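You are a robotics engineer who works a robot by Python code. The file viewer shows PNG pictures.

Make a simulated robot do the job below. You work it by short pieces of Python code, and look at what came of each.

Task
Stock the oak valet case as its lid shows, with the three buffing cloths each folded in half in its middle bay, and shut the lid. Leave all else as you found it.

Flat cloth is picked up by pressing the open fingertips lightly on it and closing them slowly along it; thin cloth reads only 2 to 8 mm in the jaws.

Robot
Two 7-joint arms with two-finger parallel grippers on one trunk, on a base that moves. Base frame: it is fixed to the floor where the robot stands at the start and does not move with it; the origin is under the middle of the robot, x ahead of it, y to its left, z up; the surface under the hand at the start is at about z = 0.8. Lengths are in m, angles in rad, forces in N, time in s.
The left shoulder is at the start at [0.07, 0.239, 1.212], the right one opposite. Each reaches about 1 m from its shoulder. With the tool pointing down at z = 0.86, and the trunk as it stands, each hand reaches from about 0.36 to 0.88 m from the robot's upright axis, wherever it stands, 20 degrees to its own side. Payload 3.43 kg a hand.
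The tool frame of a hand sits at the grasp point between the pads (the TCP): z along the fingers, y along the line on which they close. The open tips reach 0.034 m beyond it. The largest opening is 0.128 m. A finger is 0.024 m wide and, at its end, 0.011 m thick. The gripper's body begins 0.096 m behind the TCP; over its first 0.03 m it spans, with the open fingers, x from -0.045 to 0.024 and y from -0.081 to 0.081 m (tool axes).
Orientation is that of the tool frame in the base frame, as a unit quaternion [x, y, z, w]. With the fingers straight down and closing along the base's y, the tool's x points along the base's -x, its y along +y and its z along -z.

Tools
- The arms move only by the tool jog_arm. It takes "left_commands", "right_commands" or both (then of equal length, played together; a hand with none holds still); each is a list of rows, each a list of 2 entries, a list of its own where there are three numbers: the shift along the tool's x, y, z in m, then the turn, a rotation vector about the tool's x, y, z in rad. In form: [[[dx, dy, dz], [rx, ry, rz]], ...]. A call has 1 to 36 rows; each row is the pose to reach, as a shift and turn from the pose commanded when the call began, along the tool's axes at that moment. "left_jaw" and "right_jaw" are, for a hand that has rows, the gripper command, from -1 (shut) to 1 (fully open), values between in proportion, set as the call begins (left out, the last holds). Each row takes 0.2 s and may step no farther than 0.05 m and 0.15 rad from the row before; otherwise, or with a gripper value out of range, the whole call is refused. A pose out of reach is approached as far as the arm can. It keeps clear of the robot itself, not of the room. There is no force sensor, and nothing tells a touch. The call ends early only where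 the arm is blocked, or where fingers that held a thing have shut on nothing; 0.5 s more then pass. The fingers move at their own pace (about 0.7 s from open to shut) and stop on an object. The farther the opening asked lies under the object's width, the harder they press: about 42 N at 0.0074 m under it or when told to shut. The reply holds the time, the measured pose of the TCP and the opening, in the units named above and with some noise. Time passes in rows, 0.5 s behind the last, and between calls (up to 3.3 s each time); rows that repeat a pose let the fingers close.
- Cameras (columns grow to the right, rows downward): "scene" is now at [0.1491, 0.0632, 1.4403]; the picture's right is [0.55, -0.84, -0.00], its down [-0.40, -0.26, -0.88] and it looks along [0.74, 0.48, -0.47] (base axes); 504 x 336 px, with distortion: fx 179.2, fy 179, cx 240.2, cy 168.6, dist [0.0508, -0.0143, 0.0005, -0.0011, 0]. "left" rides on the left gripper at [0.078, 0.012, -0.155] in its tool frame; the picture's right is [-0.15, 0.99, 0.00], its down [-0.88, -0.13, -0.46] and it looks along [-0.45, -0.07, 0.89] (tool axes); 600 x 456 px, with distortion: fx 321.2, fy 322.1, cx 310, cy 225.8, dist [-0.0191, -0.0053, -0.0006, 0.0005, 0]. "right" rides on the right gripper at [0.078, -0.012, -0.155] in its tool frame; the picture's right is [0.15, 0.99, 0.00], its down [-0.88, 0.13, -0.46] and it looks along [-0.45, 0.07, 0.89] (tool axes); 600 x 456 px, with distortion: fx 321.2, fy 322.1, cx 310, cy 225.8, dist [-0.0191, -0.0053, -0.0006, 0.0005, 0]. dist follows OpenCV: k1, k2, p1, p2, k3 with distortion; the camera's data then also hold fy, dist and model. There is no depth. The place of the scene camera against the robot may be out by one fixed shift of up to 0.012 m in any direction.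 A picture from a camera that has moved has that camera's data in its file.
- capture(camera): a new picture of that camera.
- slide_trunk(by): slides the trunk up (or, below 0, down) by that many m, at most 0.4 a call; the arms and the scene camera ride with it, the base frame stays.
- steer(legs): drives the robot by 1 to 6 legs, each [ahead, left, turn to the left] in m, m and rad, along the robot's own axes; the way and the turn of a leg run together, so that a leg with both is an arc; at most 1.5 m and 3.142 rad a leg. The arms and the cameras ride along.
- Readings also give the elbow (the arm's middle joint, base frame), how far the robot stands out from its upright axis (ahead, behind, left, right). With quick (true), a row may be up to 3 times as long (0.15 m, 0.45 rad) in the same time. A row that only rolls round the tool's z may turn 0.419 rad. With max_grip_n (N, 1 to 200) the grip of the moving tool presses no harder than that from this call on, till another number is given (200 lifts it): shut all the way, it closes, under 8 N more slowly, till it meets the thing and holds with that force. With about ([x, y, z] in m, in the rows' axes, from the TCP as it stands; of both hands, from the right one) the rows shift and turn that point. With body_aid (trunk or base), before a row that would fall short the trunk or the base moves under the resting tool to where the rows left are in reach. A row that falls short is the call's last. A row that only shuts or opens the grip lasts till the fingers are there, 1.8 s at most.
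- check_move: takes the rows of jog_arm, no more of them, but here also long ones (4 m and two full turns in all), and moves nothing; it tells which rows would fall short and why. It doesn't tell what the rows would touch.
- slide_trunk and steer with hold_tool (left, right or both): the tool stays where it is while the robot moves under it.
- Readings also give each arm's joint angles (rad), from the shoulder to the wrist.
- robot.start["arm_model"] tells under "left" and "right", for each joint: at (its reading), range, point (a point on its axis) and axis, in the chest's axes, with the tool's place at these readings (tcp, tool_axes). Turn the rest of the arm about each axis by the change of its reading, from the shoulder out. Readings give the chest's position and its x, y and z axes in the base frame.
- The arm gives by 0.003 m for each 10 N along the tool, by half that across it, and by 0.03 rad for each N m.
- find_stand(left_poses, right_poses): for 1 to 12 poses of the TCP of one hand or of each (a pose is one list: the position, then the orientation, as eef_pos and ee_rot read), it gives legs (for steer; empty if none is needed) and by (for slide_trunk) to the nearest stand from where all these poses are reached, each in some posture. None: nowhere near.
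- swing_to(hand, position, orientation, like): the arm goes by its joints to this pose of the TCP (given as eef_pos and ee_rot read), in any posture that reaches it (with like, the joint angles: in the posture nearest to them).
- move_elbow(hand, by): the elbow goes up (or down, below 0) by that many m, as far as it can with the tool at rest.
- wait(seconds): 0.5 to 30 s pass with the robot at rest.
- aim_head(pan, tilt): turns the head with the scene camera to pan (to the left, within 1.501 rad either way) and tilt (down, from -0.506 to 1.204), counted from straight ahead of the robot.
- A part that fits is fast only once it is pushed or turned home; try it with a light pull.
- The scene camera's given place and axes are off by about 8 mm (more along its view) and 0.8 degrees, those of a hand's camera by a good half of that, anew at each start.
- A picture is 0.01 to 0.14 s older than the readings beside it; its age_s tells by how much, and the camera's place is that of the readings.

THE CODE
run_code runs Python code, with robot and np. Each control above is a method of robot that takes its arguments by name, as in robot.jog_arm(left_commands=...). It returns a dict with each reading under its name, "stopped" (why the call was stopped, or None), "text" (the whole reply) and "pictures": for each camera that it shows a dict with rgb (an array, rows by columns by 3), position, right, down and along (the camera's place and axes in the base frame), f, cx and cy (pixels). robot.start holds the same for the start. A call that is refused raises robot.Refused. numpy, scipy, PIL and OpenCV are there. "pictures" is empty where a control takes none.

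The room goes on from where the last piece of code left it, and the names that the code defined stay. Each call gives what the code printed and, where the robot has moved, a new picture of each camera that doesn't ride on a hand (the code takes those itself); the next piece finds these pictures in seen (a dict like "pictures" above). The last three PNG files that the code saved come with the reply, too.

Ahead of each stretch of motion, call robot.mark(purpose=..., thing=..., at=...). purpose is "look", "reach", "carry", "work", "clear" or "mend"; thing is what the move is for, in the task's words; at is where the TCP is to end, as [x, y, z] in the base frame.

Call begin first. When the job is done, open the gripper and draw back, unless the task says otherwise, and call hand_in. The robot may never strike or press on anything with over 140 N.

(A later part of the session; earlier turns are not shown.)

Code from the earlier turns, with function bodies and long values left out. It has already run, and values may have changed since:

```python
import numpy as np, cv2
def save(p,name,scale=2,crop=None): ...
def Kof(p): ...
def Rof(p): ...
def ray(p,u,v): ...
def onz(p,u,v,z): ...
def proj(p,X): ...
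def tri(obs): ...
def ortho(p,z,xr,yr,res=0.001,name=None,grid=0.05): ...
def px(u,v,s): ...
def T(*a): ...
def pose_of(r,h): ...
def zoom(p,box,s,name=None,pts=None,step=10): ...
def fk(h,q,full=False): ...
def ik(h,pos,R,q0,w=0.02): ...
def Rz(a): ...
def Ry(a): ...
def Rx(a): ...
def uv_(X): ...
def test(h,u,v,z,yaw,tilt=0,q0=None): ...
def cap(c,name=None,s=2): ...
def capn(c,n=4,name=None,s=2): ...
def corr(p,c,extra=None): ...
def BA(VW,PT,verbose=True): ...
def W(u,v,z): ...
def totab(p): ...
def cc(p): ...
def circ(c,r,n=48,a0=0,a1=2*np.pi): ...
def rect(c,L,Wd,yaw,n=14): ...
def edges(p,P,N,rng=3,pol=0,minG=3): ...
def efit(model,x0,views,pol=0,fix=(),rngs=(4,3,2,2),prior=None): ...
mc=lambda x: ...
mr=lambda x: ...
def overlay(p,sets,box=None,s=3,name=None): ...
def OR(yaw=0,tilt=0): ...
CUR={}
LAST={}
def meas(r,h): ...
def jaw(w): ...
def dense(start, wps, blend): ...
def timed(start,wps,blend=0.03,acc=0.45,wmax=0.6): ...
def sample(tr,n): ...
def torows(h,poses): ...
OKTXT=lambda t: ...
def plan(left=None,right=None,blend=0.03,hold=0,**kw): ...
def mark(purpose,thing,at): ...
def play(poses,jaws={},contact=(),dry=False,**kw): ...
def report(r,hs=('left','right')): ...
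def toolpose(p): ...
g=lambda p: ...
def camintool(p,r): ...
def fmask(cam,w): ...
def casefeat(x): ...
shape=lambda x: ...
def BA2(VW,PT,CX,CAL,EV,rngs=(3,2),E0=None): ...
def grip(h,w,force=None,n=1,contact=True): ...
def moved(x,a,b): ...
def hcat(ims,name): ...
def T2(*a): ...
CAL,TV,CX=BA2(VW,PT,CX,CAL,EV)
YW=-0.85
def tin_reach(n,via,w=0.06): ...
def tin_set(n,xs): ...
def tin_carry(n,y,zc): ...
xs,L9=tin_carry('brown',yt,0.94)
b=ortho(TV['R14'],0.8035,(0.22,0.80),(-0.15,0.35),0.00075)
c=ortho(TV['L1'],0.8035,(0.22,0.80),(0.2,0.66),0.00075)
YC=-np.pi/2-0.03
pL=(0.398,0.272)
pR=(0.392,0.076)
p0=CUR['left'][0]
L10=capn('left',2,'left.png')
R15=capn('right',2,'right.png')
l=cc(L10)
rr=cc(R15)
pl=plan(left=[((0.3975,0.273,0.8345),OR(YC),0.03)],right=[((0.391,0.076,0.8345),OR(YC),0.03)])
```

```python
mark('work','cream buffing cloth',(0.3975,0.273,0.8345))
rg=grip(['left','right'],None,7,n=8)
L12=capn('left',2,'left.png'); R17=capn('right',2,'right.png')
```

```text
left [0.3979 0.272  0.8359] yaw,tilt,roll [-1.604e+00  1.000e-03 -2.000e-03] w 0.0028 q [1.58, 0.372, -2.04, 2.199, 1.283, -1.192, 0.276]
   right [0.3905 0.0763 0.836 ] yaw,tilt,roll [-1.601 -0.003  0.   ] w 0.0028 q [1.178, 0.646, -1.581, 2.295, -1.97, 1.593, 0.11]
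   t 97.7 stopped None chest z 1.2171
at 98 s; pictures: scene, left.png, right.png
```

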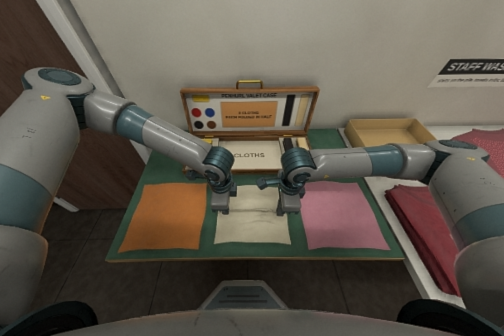

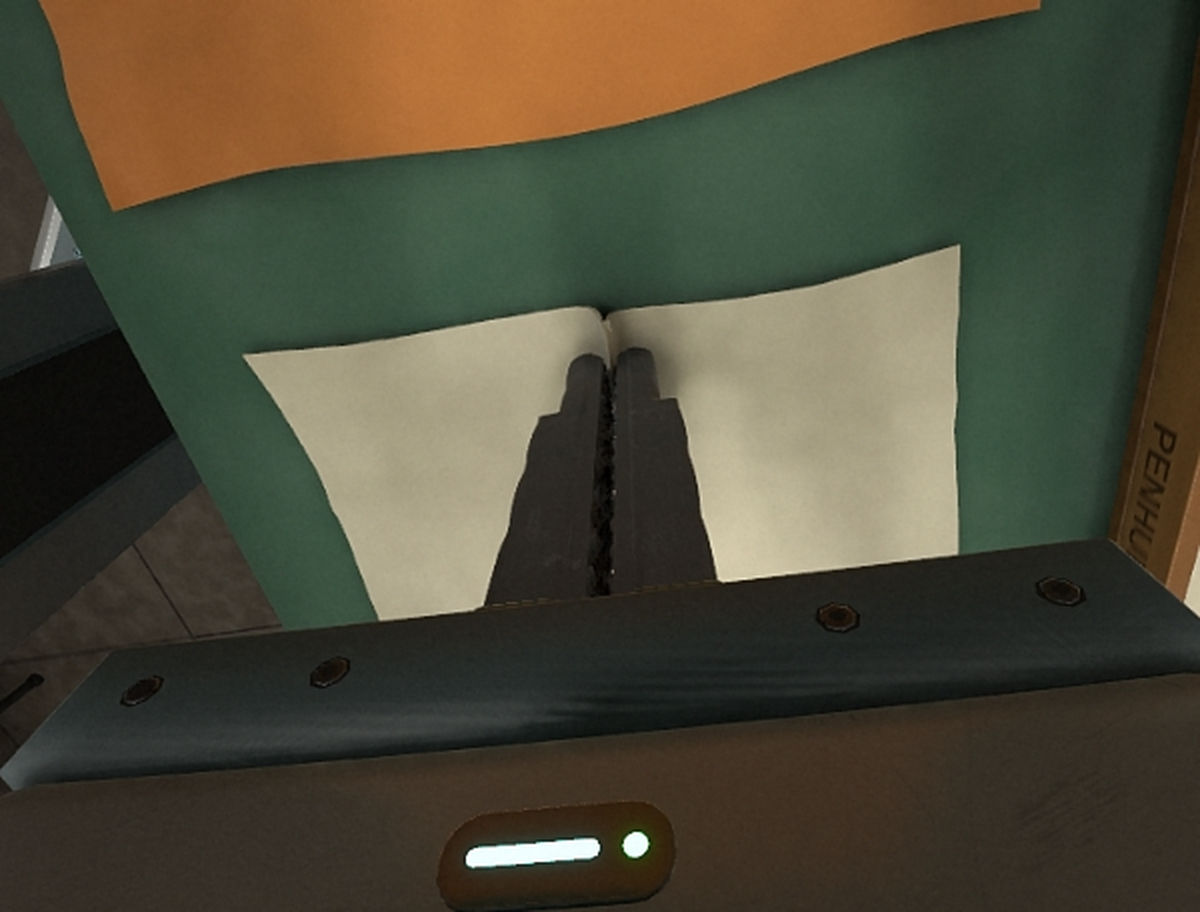

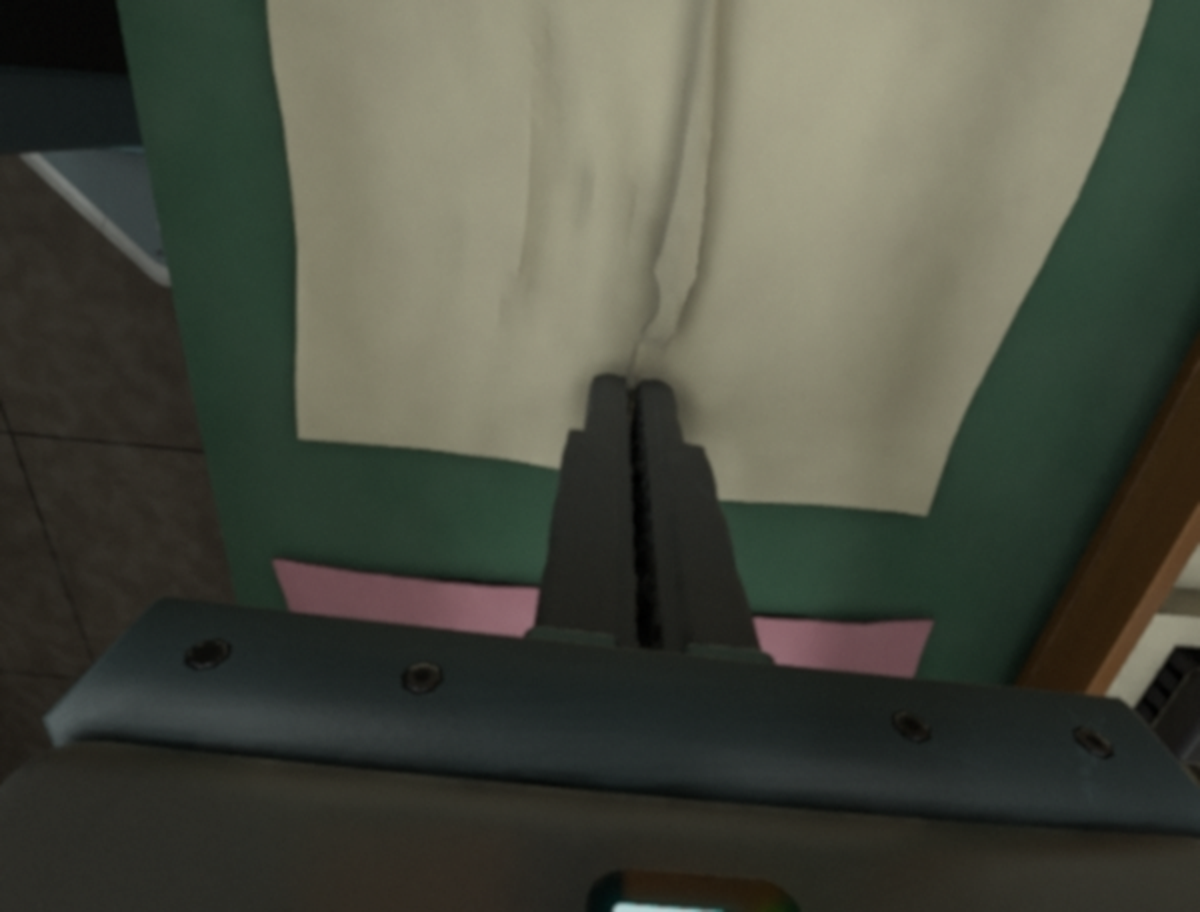

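```python
l=cc(L12); rr=cc(R17)
for n,p,u,v in(('NL',l,243,355),('FL',l,960,244),('NR',rr,297,438),('FR',rr,928,516)): print(n,onz(p,*px(u,v,2),0.8035).round(4))
Y9=-np.pi/2
mark('work','cream buffing cloth',(0.40,0.2765,0.985))
pl=plan(left=[((0.3975,0.273,0.87),OR(YC),0.05),((0.398,0.2765,0.985),OR(Y9),0.08)],right=[((0.391,0.076,0.87),OR(YC),0.05),((0.398,0.0795,0.985),OR(Y9),0.08)],acc=0.2)
r=play(pl,{'left':0,'right':0},max_grip_n=20)
L13=capn('left',2,'left.png'); R18=capn('right',2,'right.png'); S4=capn('scene',3); zoom(S4,(170,130,330,270),7,'scene.png',step=20)
```

```text
NL [0.2864 0.3046 0.8035]
FL [0.5031 0.2995 0.8035]
NR [0.2834 0.0524 0.8035]
FR [0.4999 0.0462 0.8035]
left err mm [ 0.5 -0.1 -0.3] rad [ 0.001  0.006 -0.   ]
right err mm [ 0.2 -0.1  0.6] rad [0.    0.003 0.001]
   left [0.3985 0.2764 0.9847] yaw,tilt,roll [-1.571e+00 -6.000e-03  1.000e-03] w 0.0025 q [1.836, 0.431, -1.852, 2.281, 1.651, -1.288, 0.232]
   right [0.3982 0.0794 0.9856] yaw,tilt,roll [-1.57  -0.003  0.   ] w 0.0025 q [1.44, 0.625, -1.393, 2.36, -1.578, 1.717, 0.155]
   t 100.7 stopped None chest z 1.2164
at 103 s; pictures: scene, left.png, right.png, scene.png
```

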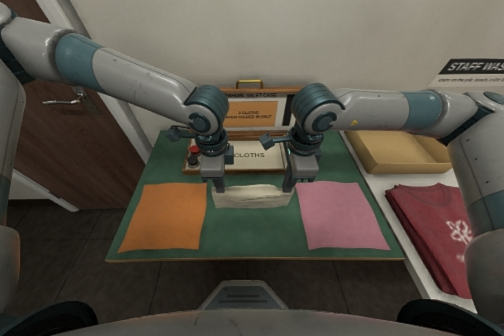

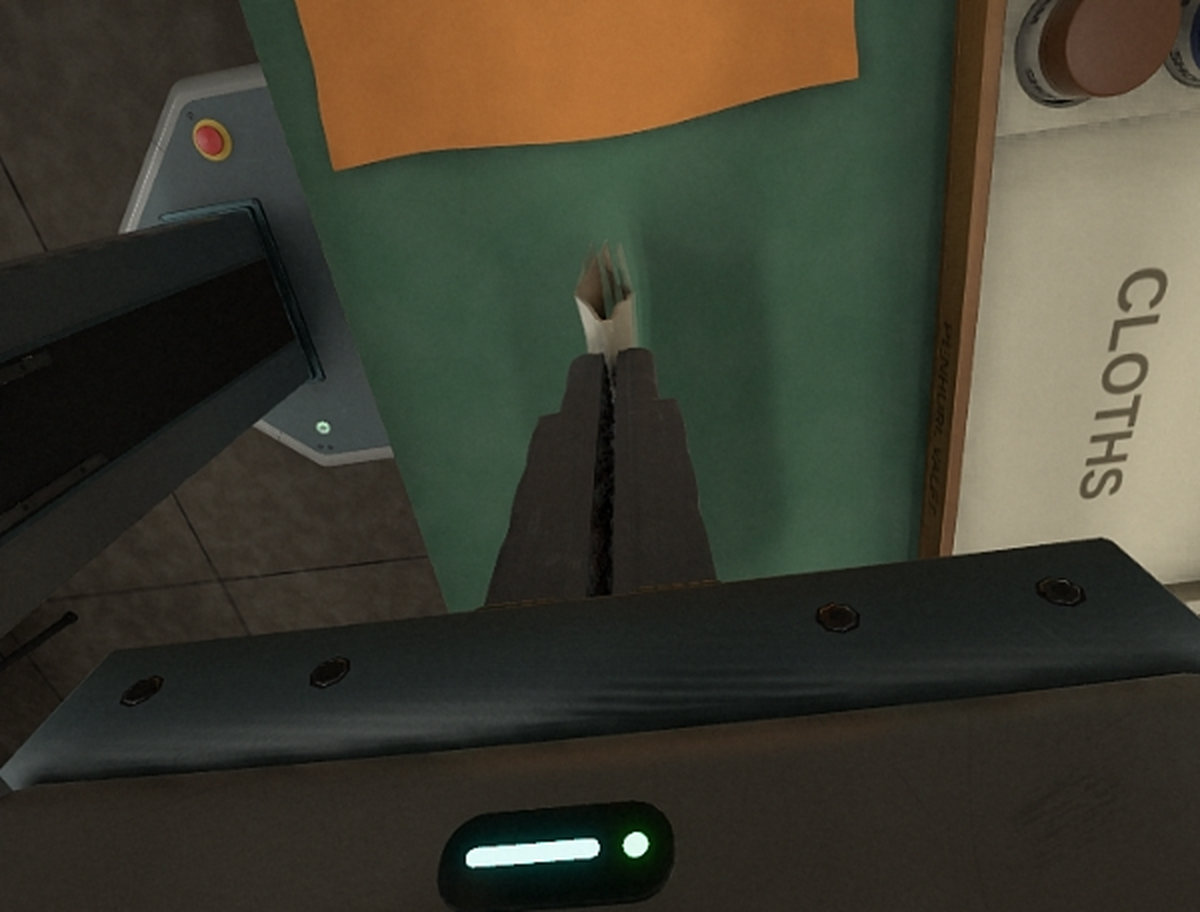

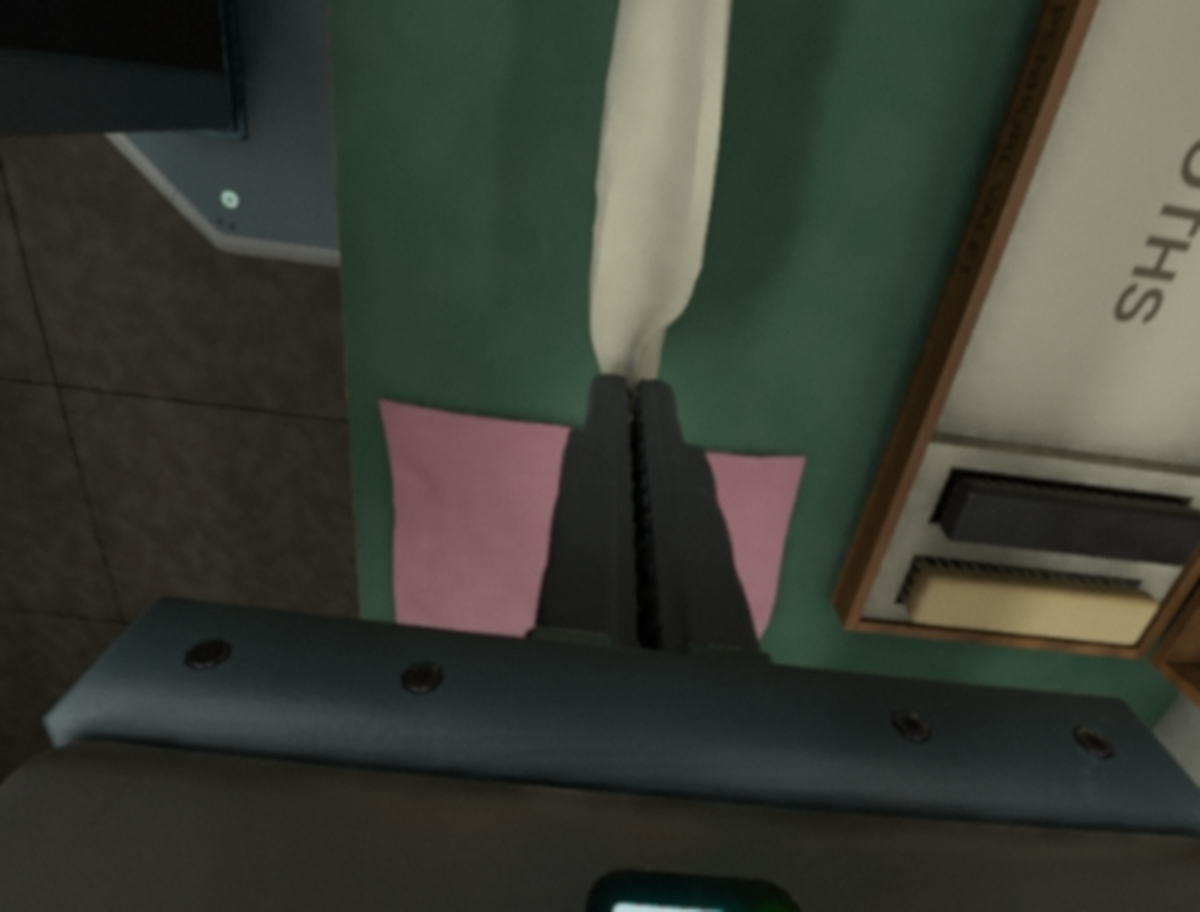

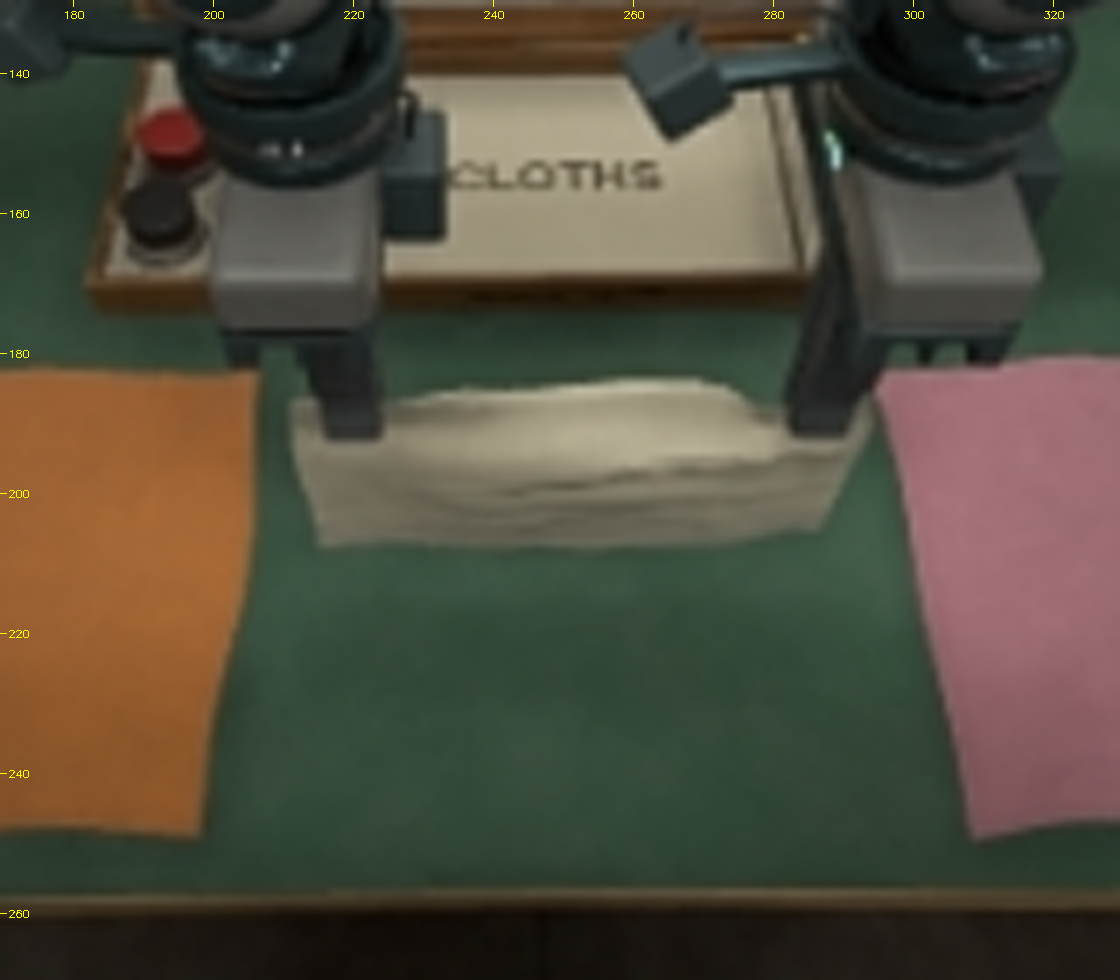

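```python
s4=cc(S4)
def onu(p,u,v,U):
    o,d=ray(p,u,v); return o+d*(U-o[0])/d[0]
for u,v in((215.3,207.6),(250,207.6),(286.5,205.2),(211,187),(294,189)): print(onu(s4,u,v,0.395).round(4))
def tipto(u,v,z,tilt,yaw=-np.pi/2):
    R=OR(yaw,tilt); return np.array([u,v,z])-0.034*R[:,2],R
def both(path,vc=0.178,half=0.0985):
    out={}
    for h,sg in(('left',1),('right',-1)): out[h]=[(*tipto(u,vc+sg*half,z,t),sp) for u,z,t,sp in path]
    return out
pl=plan(**both([(0.56,0.975,0.2,0.13),(0.745,0.965,0.45,0.13),(0.752,0.935,0.5,0.06)]),blend=0.03,acc=0.2); play(pl,dry=True)
```

```text
[0.395  0.3043 0.8357]
[0.395  0.1831 0.8338]
[0.395  0.0594 0.8513]
[0.395  0.3011 0.9696]
[0.395  0.0574 0.956 ]
19 rows every row is in reach
at 103 s; pictures: scene
```

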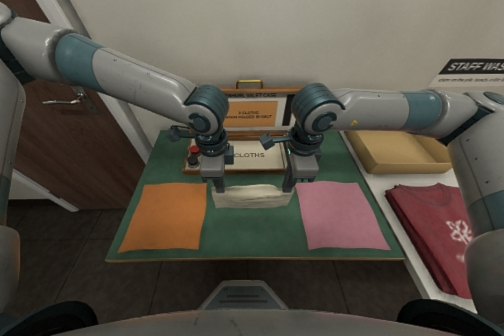

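```python
mark('carry','cream buffing cloth',tipto(0.62,0.2745,0.825,0.5)[0])
pl=plan(**both([(0.55,0.975,0.2,0.13),(0.735,0.965,0.45,0.13),(0.746,0.936,0.45,0.06)],vc=0.176),blend=0.03,acc=0.2)
r=play(pl)
L14=capn('left',1,'left.png'); R19=capn('right',1,'right.png'); S5=capn('scene',3); zoom(S5,(170,80,330,200),7,'scene.png',step=20)
```

```text
left err mm [ 0.1 -0.6  1.9] rad [ 0.001 -0.002 -0.005]
right err mm [-0.5 -0.6  1.2] rad [-0.002 -0.006 -0.001]
   left [0.7314 0.2739 0.9685] yaw,tilt,roll [-1.576  0.452 -0.002] w 0.0025 q [1.744, 0.321, -1.937, 1.527, 1.293, -1.115, -0.257]
   right [0.7307 0.0769 0.9678] yaw,tilt,roll [-1.572  0.456 -0.002] w 0.0025 q [1.438, 0.499, -1.459, 1.602, -2.1, 1.415, -0.45]
   t 106.8 stopped None chest z 1.2174
at 108 s; pictures: scene, left.png, right.png, scene.png
```

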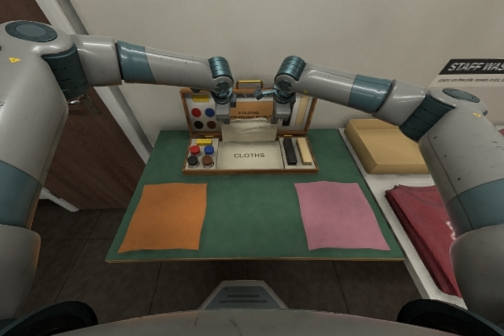

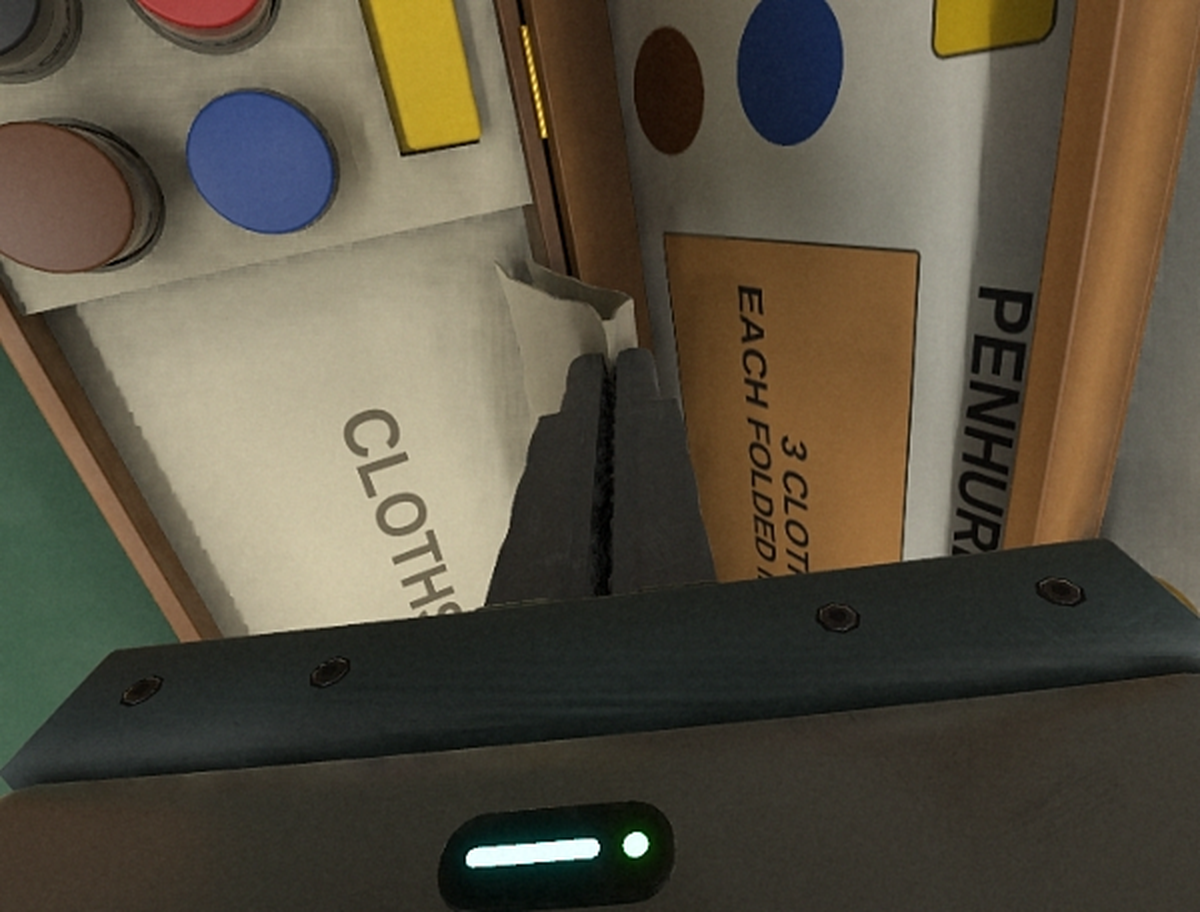

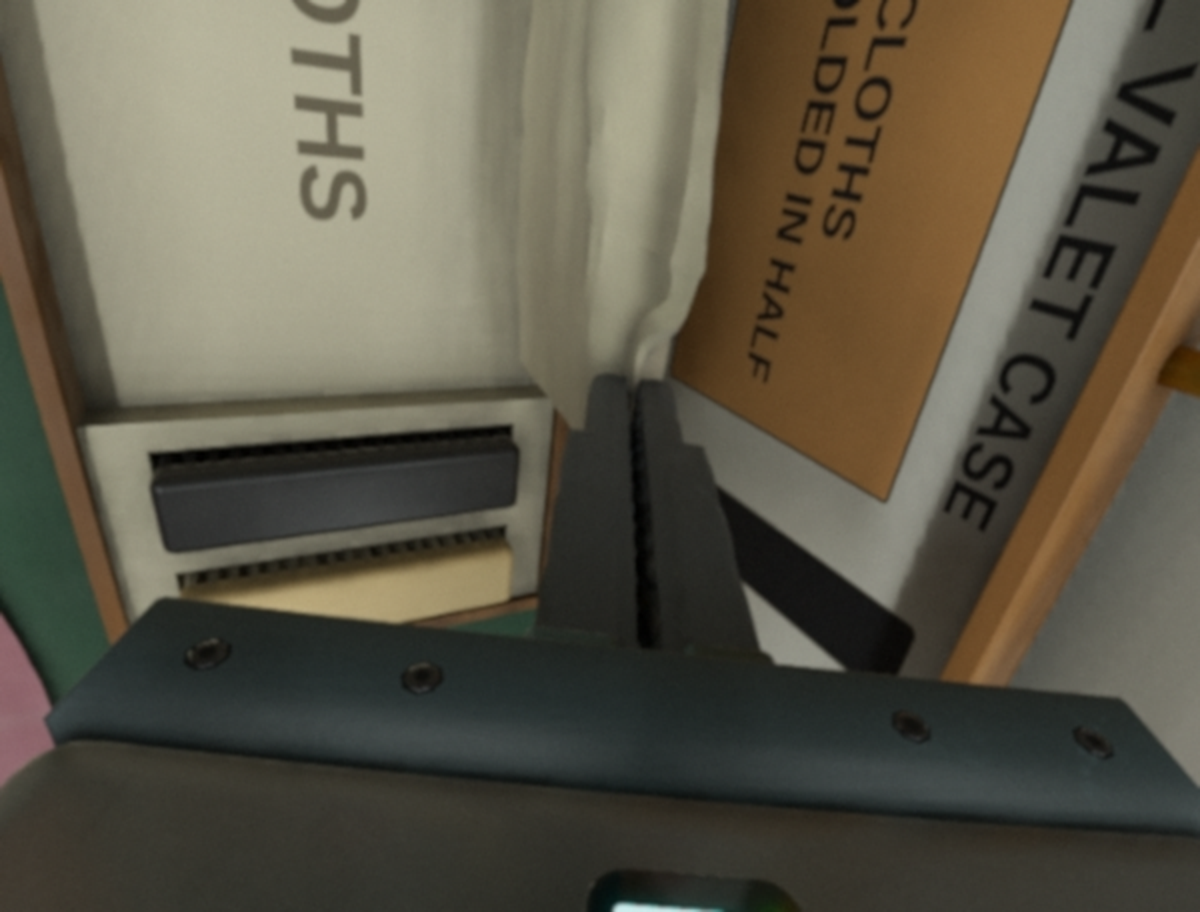

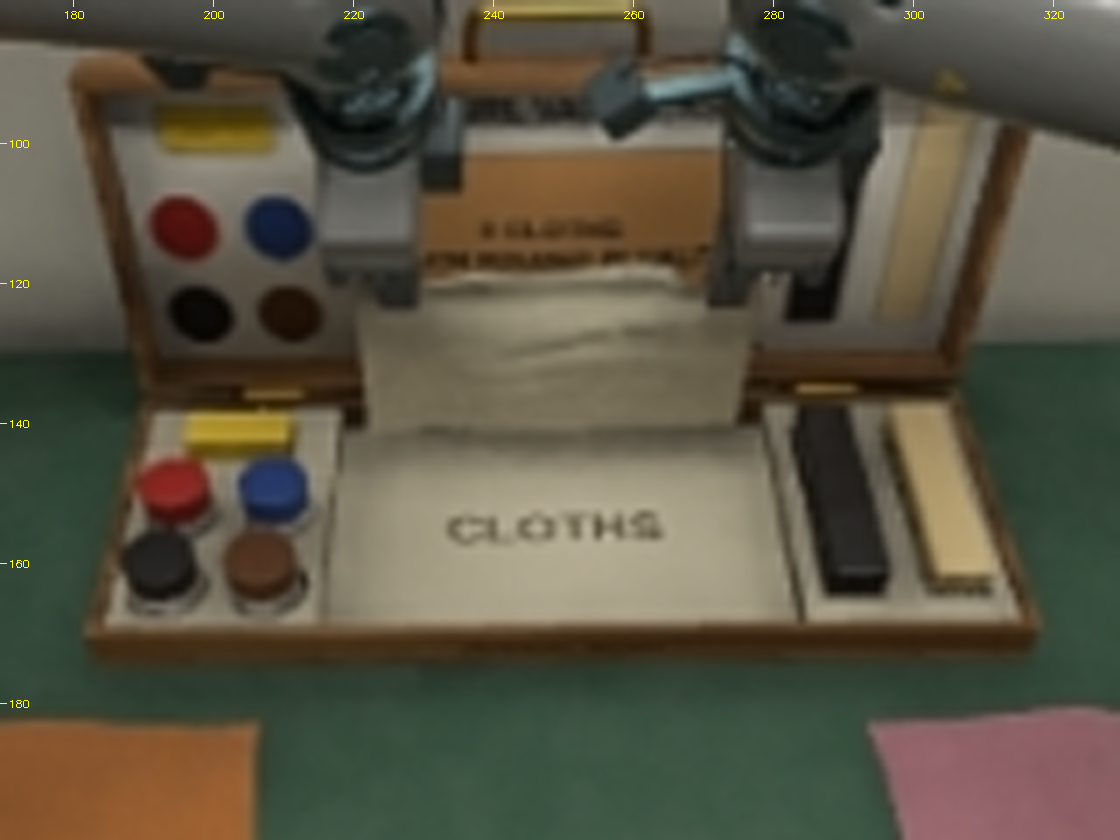

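```python
l=cc(L14); rr=cc(R19); s5=cc(S5)
print(tri([(l,*px(496,260,2)),(s5,222.3,140.8)])); print(tri([(rr,*px(521,358,2)),(s5,274.8,139.8)]))
pl=plan(**both([(0.738,0.922,0.45,0.05),(0.708,0.897,0.47,0.06),(0.660,0.855,0.5,0.06),(0.622,0.825,0.5,0.05)],vc=0.176),blend=0.015,acc=0.2)
r=play(pl)
L15=capn('left',1,'left.png'); R20=capn('right',1,'right.png'); S6=capn('scene',3); zoom(S6,(170,100,330,220),7,'scene.png',step=20)
```

```text
(array([0.74538393, 0.30256048, 0.82457449]), [0.0007, 0.0007])
(array([0.7484089 , 0.05195676, 0.82626302]), [0.0011, 0.0011])
left err mm [-0.  -0.3 -0.6] rad [-0.001  0.003  0.002]
right err mm [-0.4  0.2  0.3] rad [ 0.007  0.007 -0.001]
   left [0.6057 0.2742 0.8542] yaw,tilt,roll [-1.569  0.497 -0.   ] w 0.0025 q [1.602, 0.368, -2.051, 1.922, 0.881, -1.182, 0.236]
   right [0.6053 0.0777 0.8551] yaw,tilt,roll [-1.572  0.493  0.007] w 0.0025 q [1.227, 0.609, -1.557, 1.991, -2.396, 1.435, -0.131]
   t 111.9 stopped None chest z 1.2168
at 112 s; pictures: scene, left.png, right.png, scene.png
```

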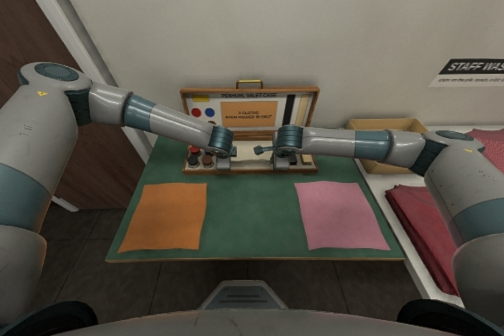

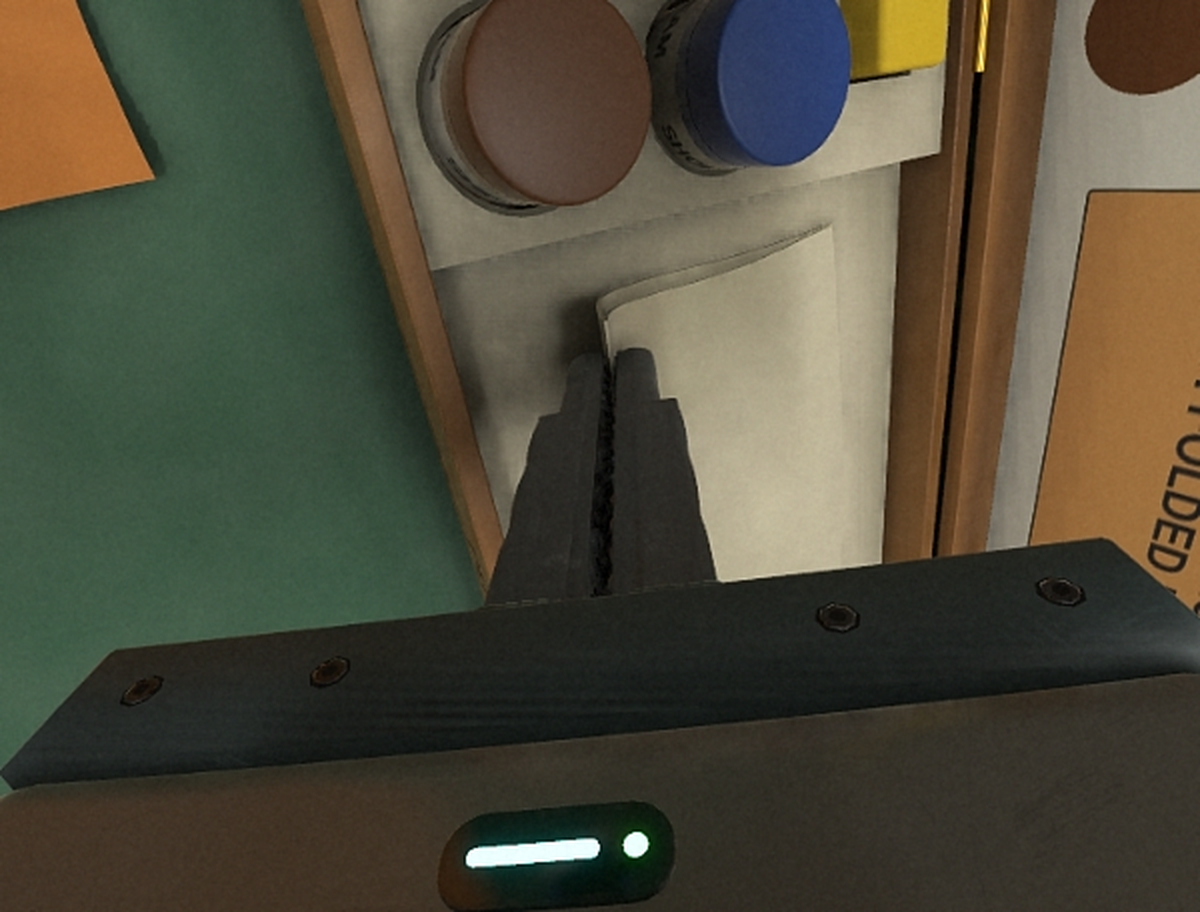

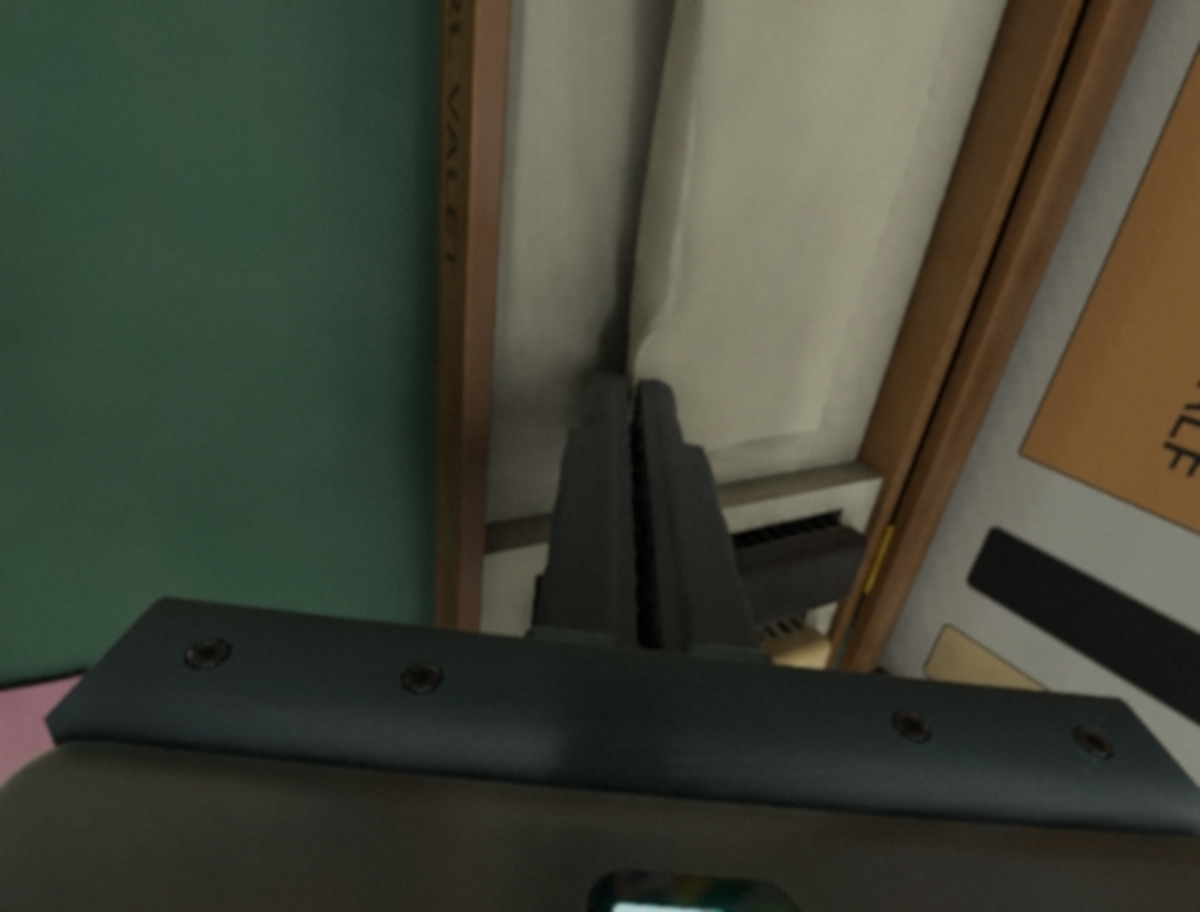

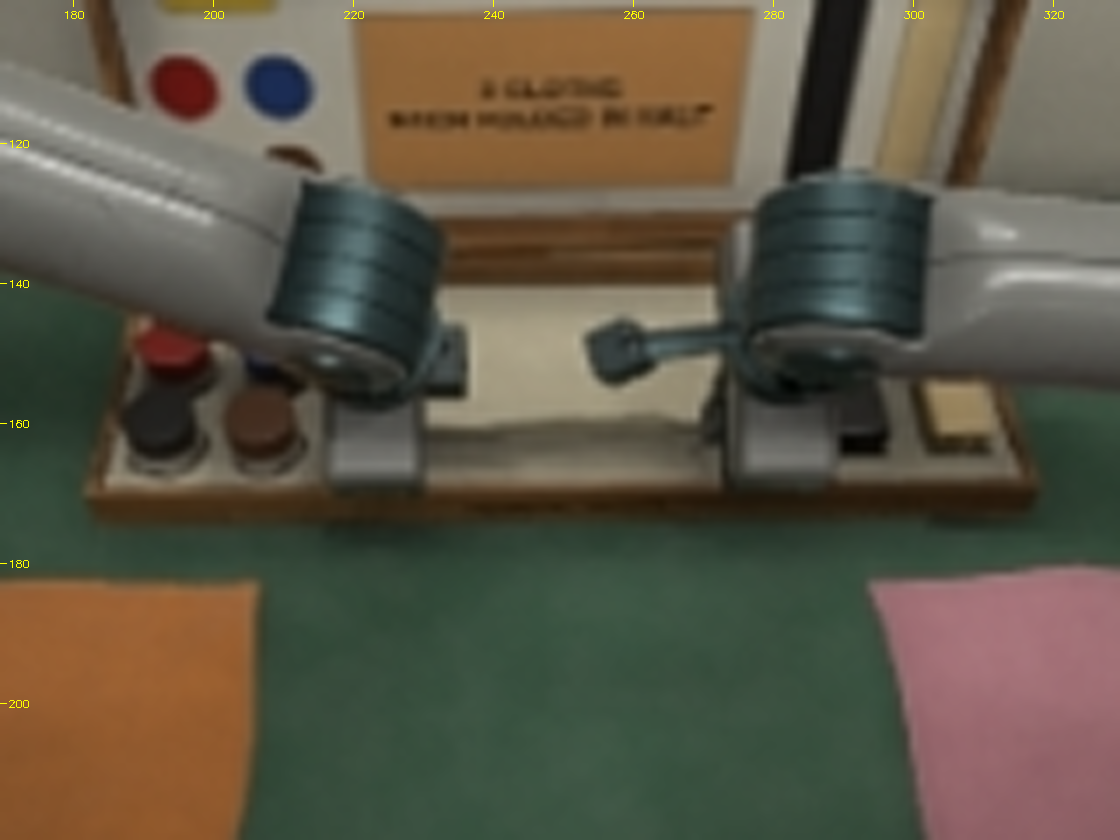

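```python
l=cc(L15); rr=cc(R20)
print('corners',onz(l,*px(831,223,2),0.812).round(4),onz(rr,*px(820,430,2),0.812).round(4))
mark('clear','cream buffing cloth',tipto(0.595,0.2745,0.905,0.3)[0])
rg=grip(['left','right'],0.028)
pl=plan(**both([(0.612,0.855,0.47,0.06),(0.595,0.905,0.3,0.12)],vc=0.176),blend=0.015,acc=0.3)
r=play(pl)
L16=capn('left',2,'left.png'); R21=capn('right',2,'right.png')
```

```text
corners [0.725  0.3054 0.812 ] [0.731  0.0511 0.812 ]
   left [0.6063 0.2739 0.854 ] yaw,tilt,roll [-1.571  0.506 -0.002] w 0.0286 q [1.6, 0.367, -2.053, 1.922, 0.873, -1.185, 0.241]
   right [0.6062 0.0772 0.8551] yaw,tilt,roll [-1.572  0.493  0.007] w 0.0276 q [1.229, 0.609, -1.555, 1.988, -2.395, 1.433, -0.134]
   t 112.5 stopped None chest z 1.2168
left err mm [-0.3 -0.1 -0.3] rad [-0.002 -0.007 -0.001]
right err mm [-0.1  0.4 -0.2] rad [-0.001 -0.005  0.002]
   left [0.5846 0.2744 0.9372] yaw,tilt,roll [-1.572  0.307 -0.003] w 0.0286 q [1.742, 0.403, -1.944, 1.932, 1.283, -1.222, 0.031]
   right [0.5849 0.0779 0.9373] yaw,tilt,roll [-1.569  0.305 -0.   ] w 0.0275 q [1.374, 0.602, -1.463, 1.998, -2.025, 1.574, -0.197]
   t 114.5 stopped None chest z 1.2176
at 115 s; pictures: scene, left.png, right.png
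```

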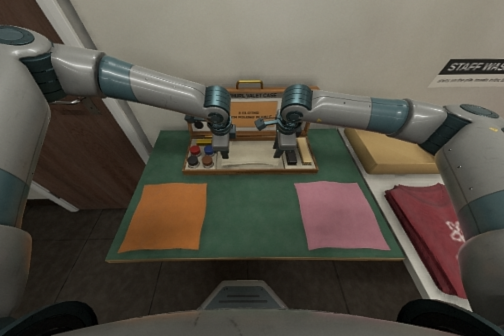

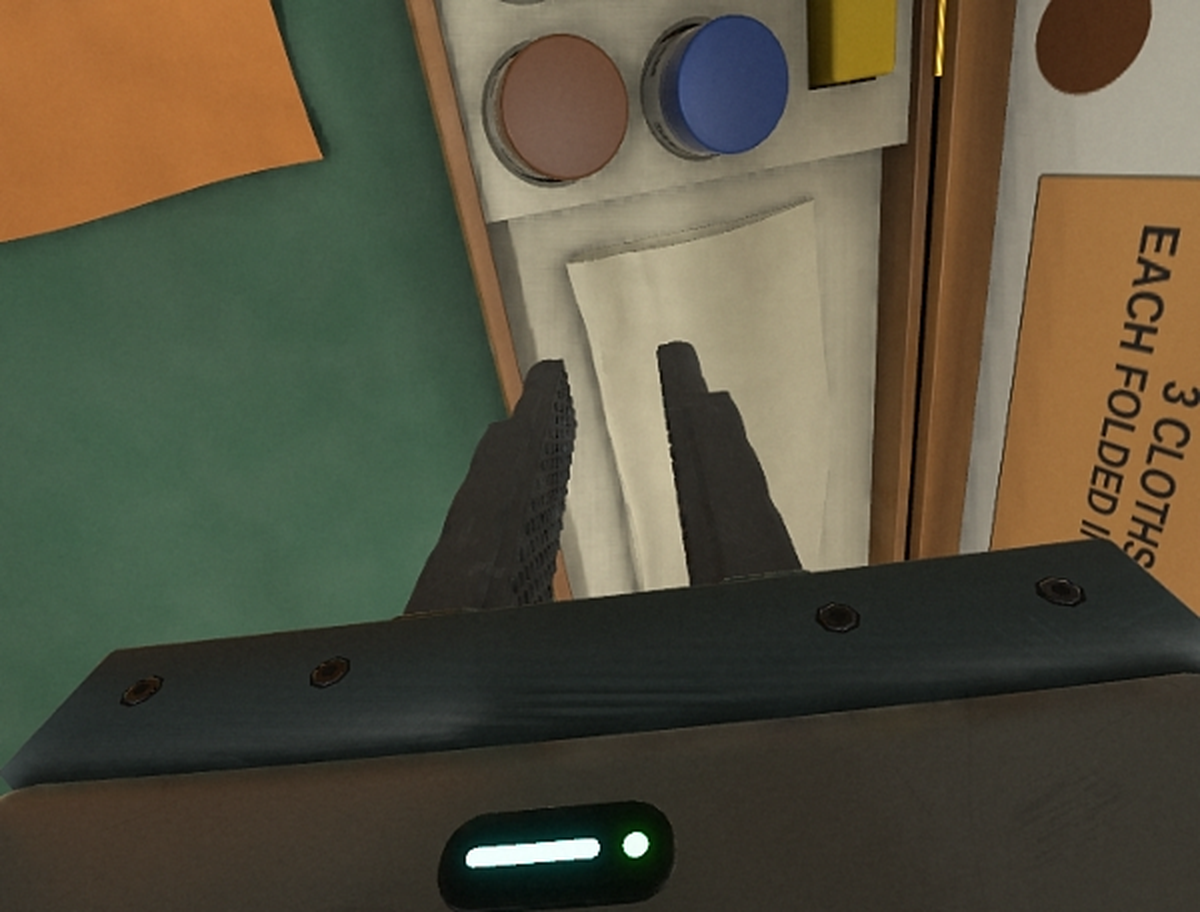

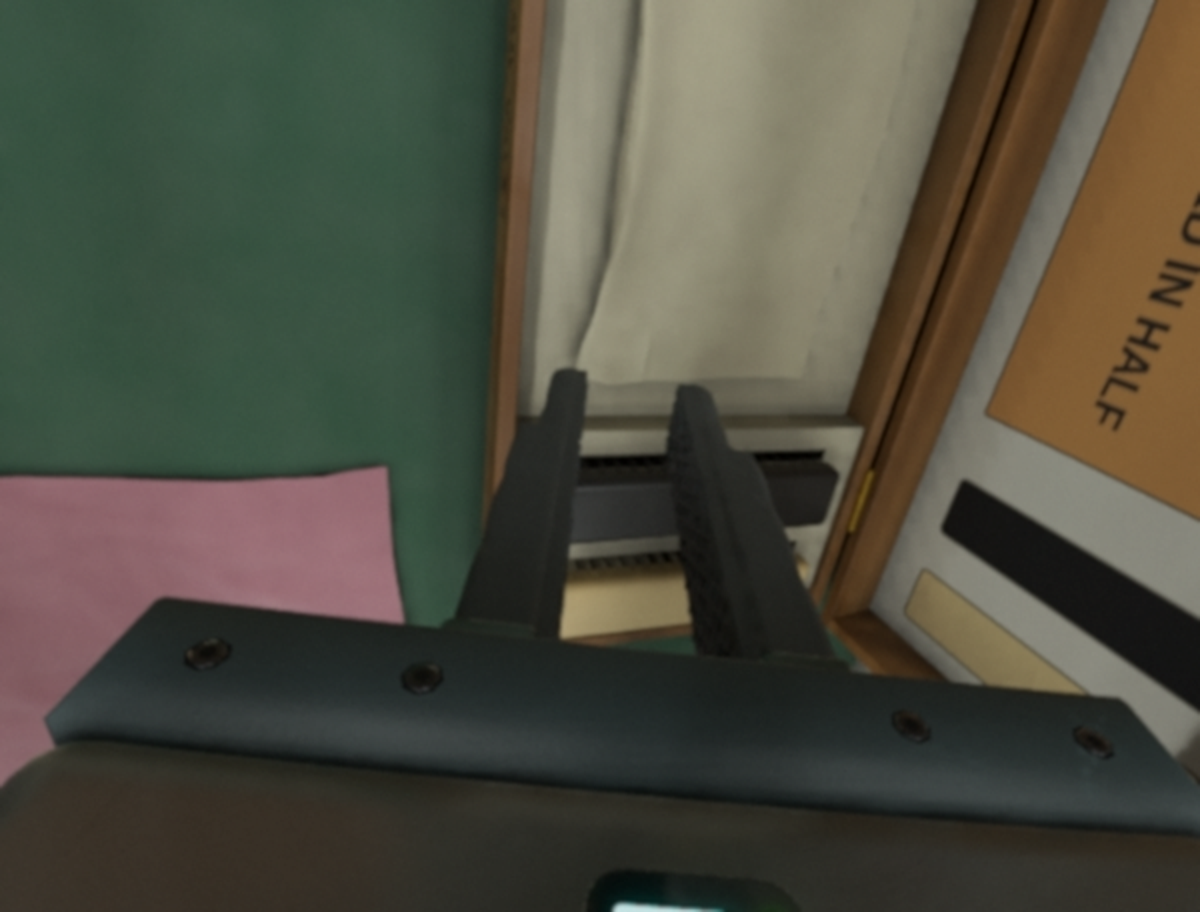

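```python
l=cc(L16); rr=cc(R21)
print('cream',[onz(l,*px(u,v,2),0.813).round(4) for u,v in((566,264),(813,199))],[onz(rr,*px(u,v,2),0.813).round(4) for u,v in((582,380),(803,377))])
def cloth_reach(name,uL,uR,vc,half=0.0985,dry=False):
    mark('reach',name+' buffing cloth',(uL,vc+half,0.8345))
    pl=plan(left=[((uL,vc+half,0.90),OR(Y9),0.2),((uL,vc+half,0.85),OR(Y9),0.09)],right=[((uR,vc-half,0.90),OR(Y9),0.2),((uR,vc-half,0.85),OR(Y9),0.09)],blend=0.025)
    if dry: return play(pl,dry=True)
    r=play(pl,{'left':0.056,'right':0.056})
    return capn('left',2,'left.png'),capn('right',2,'right.png')
L17,R22=cloth_reach('pink',0.396,0.3955,-0.124)
```

```text
cream [array([0.6045, 0.299 , 0.813 ]), array([0.7246, 0.3052, 0.813 ])] [array([0.6075, 0.0487, 0.813 ]), array([0.7279, 0.053 , 0.813 ])]
left err mm [ 1.6  0.1 -0.4] rad [0.002 0.004 0.003]
right err mm [-0.3  0.1  0.5] rad [-0.    -0.003 -0.002]
   left [ 0.3976 -0.0254  0.8496] yaw,tilt,roll [-1.568 -0.004  0.002] w 0.0565 q [1.52, -0.291, -1.878, 1.536, 1.531, -1.276, 0.271]
   right [ 0.3952 -0.2224  0.8505] yaw,tilt,roll [-1.573  0.003 -0.   ] w 0.0565 q [1.18, 1.382, -1.532, 2.208, -1.847, 1.337, -0.709]
   t 118.6 stopped None chest z 1.2165
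at 119 s; pictures: scene, left.png, right.png
```

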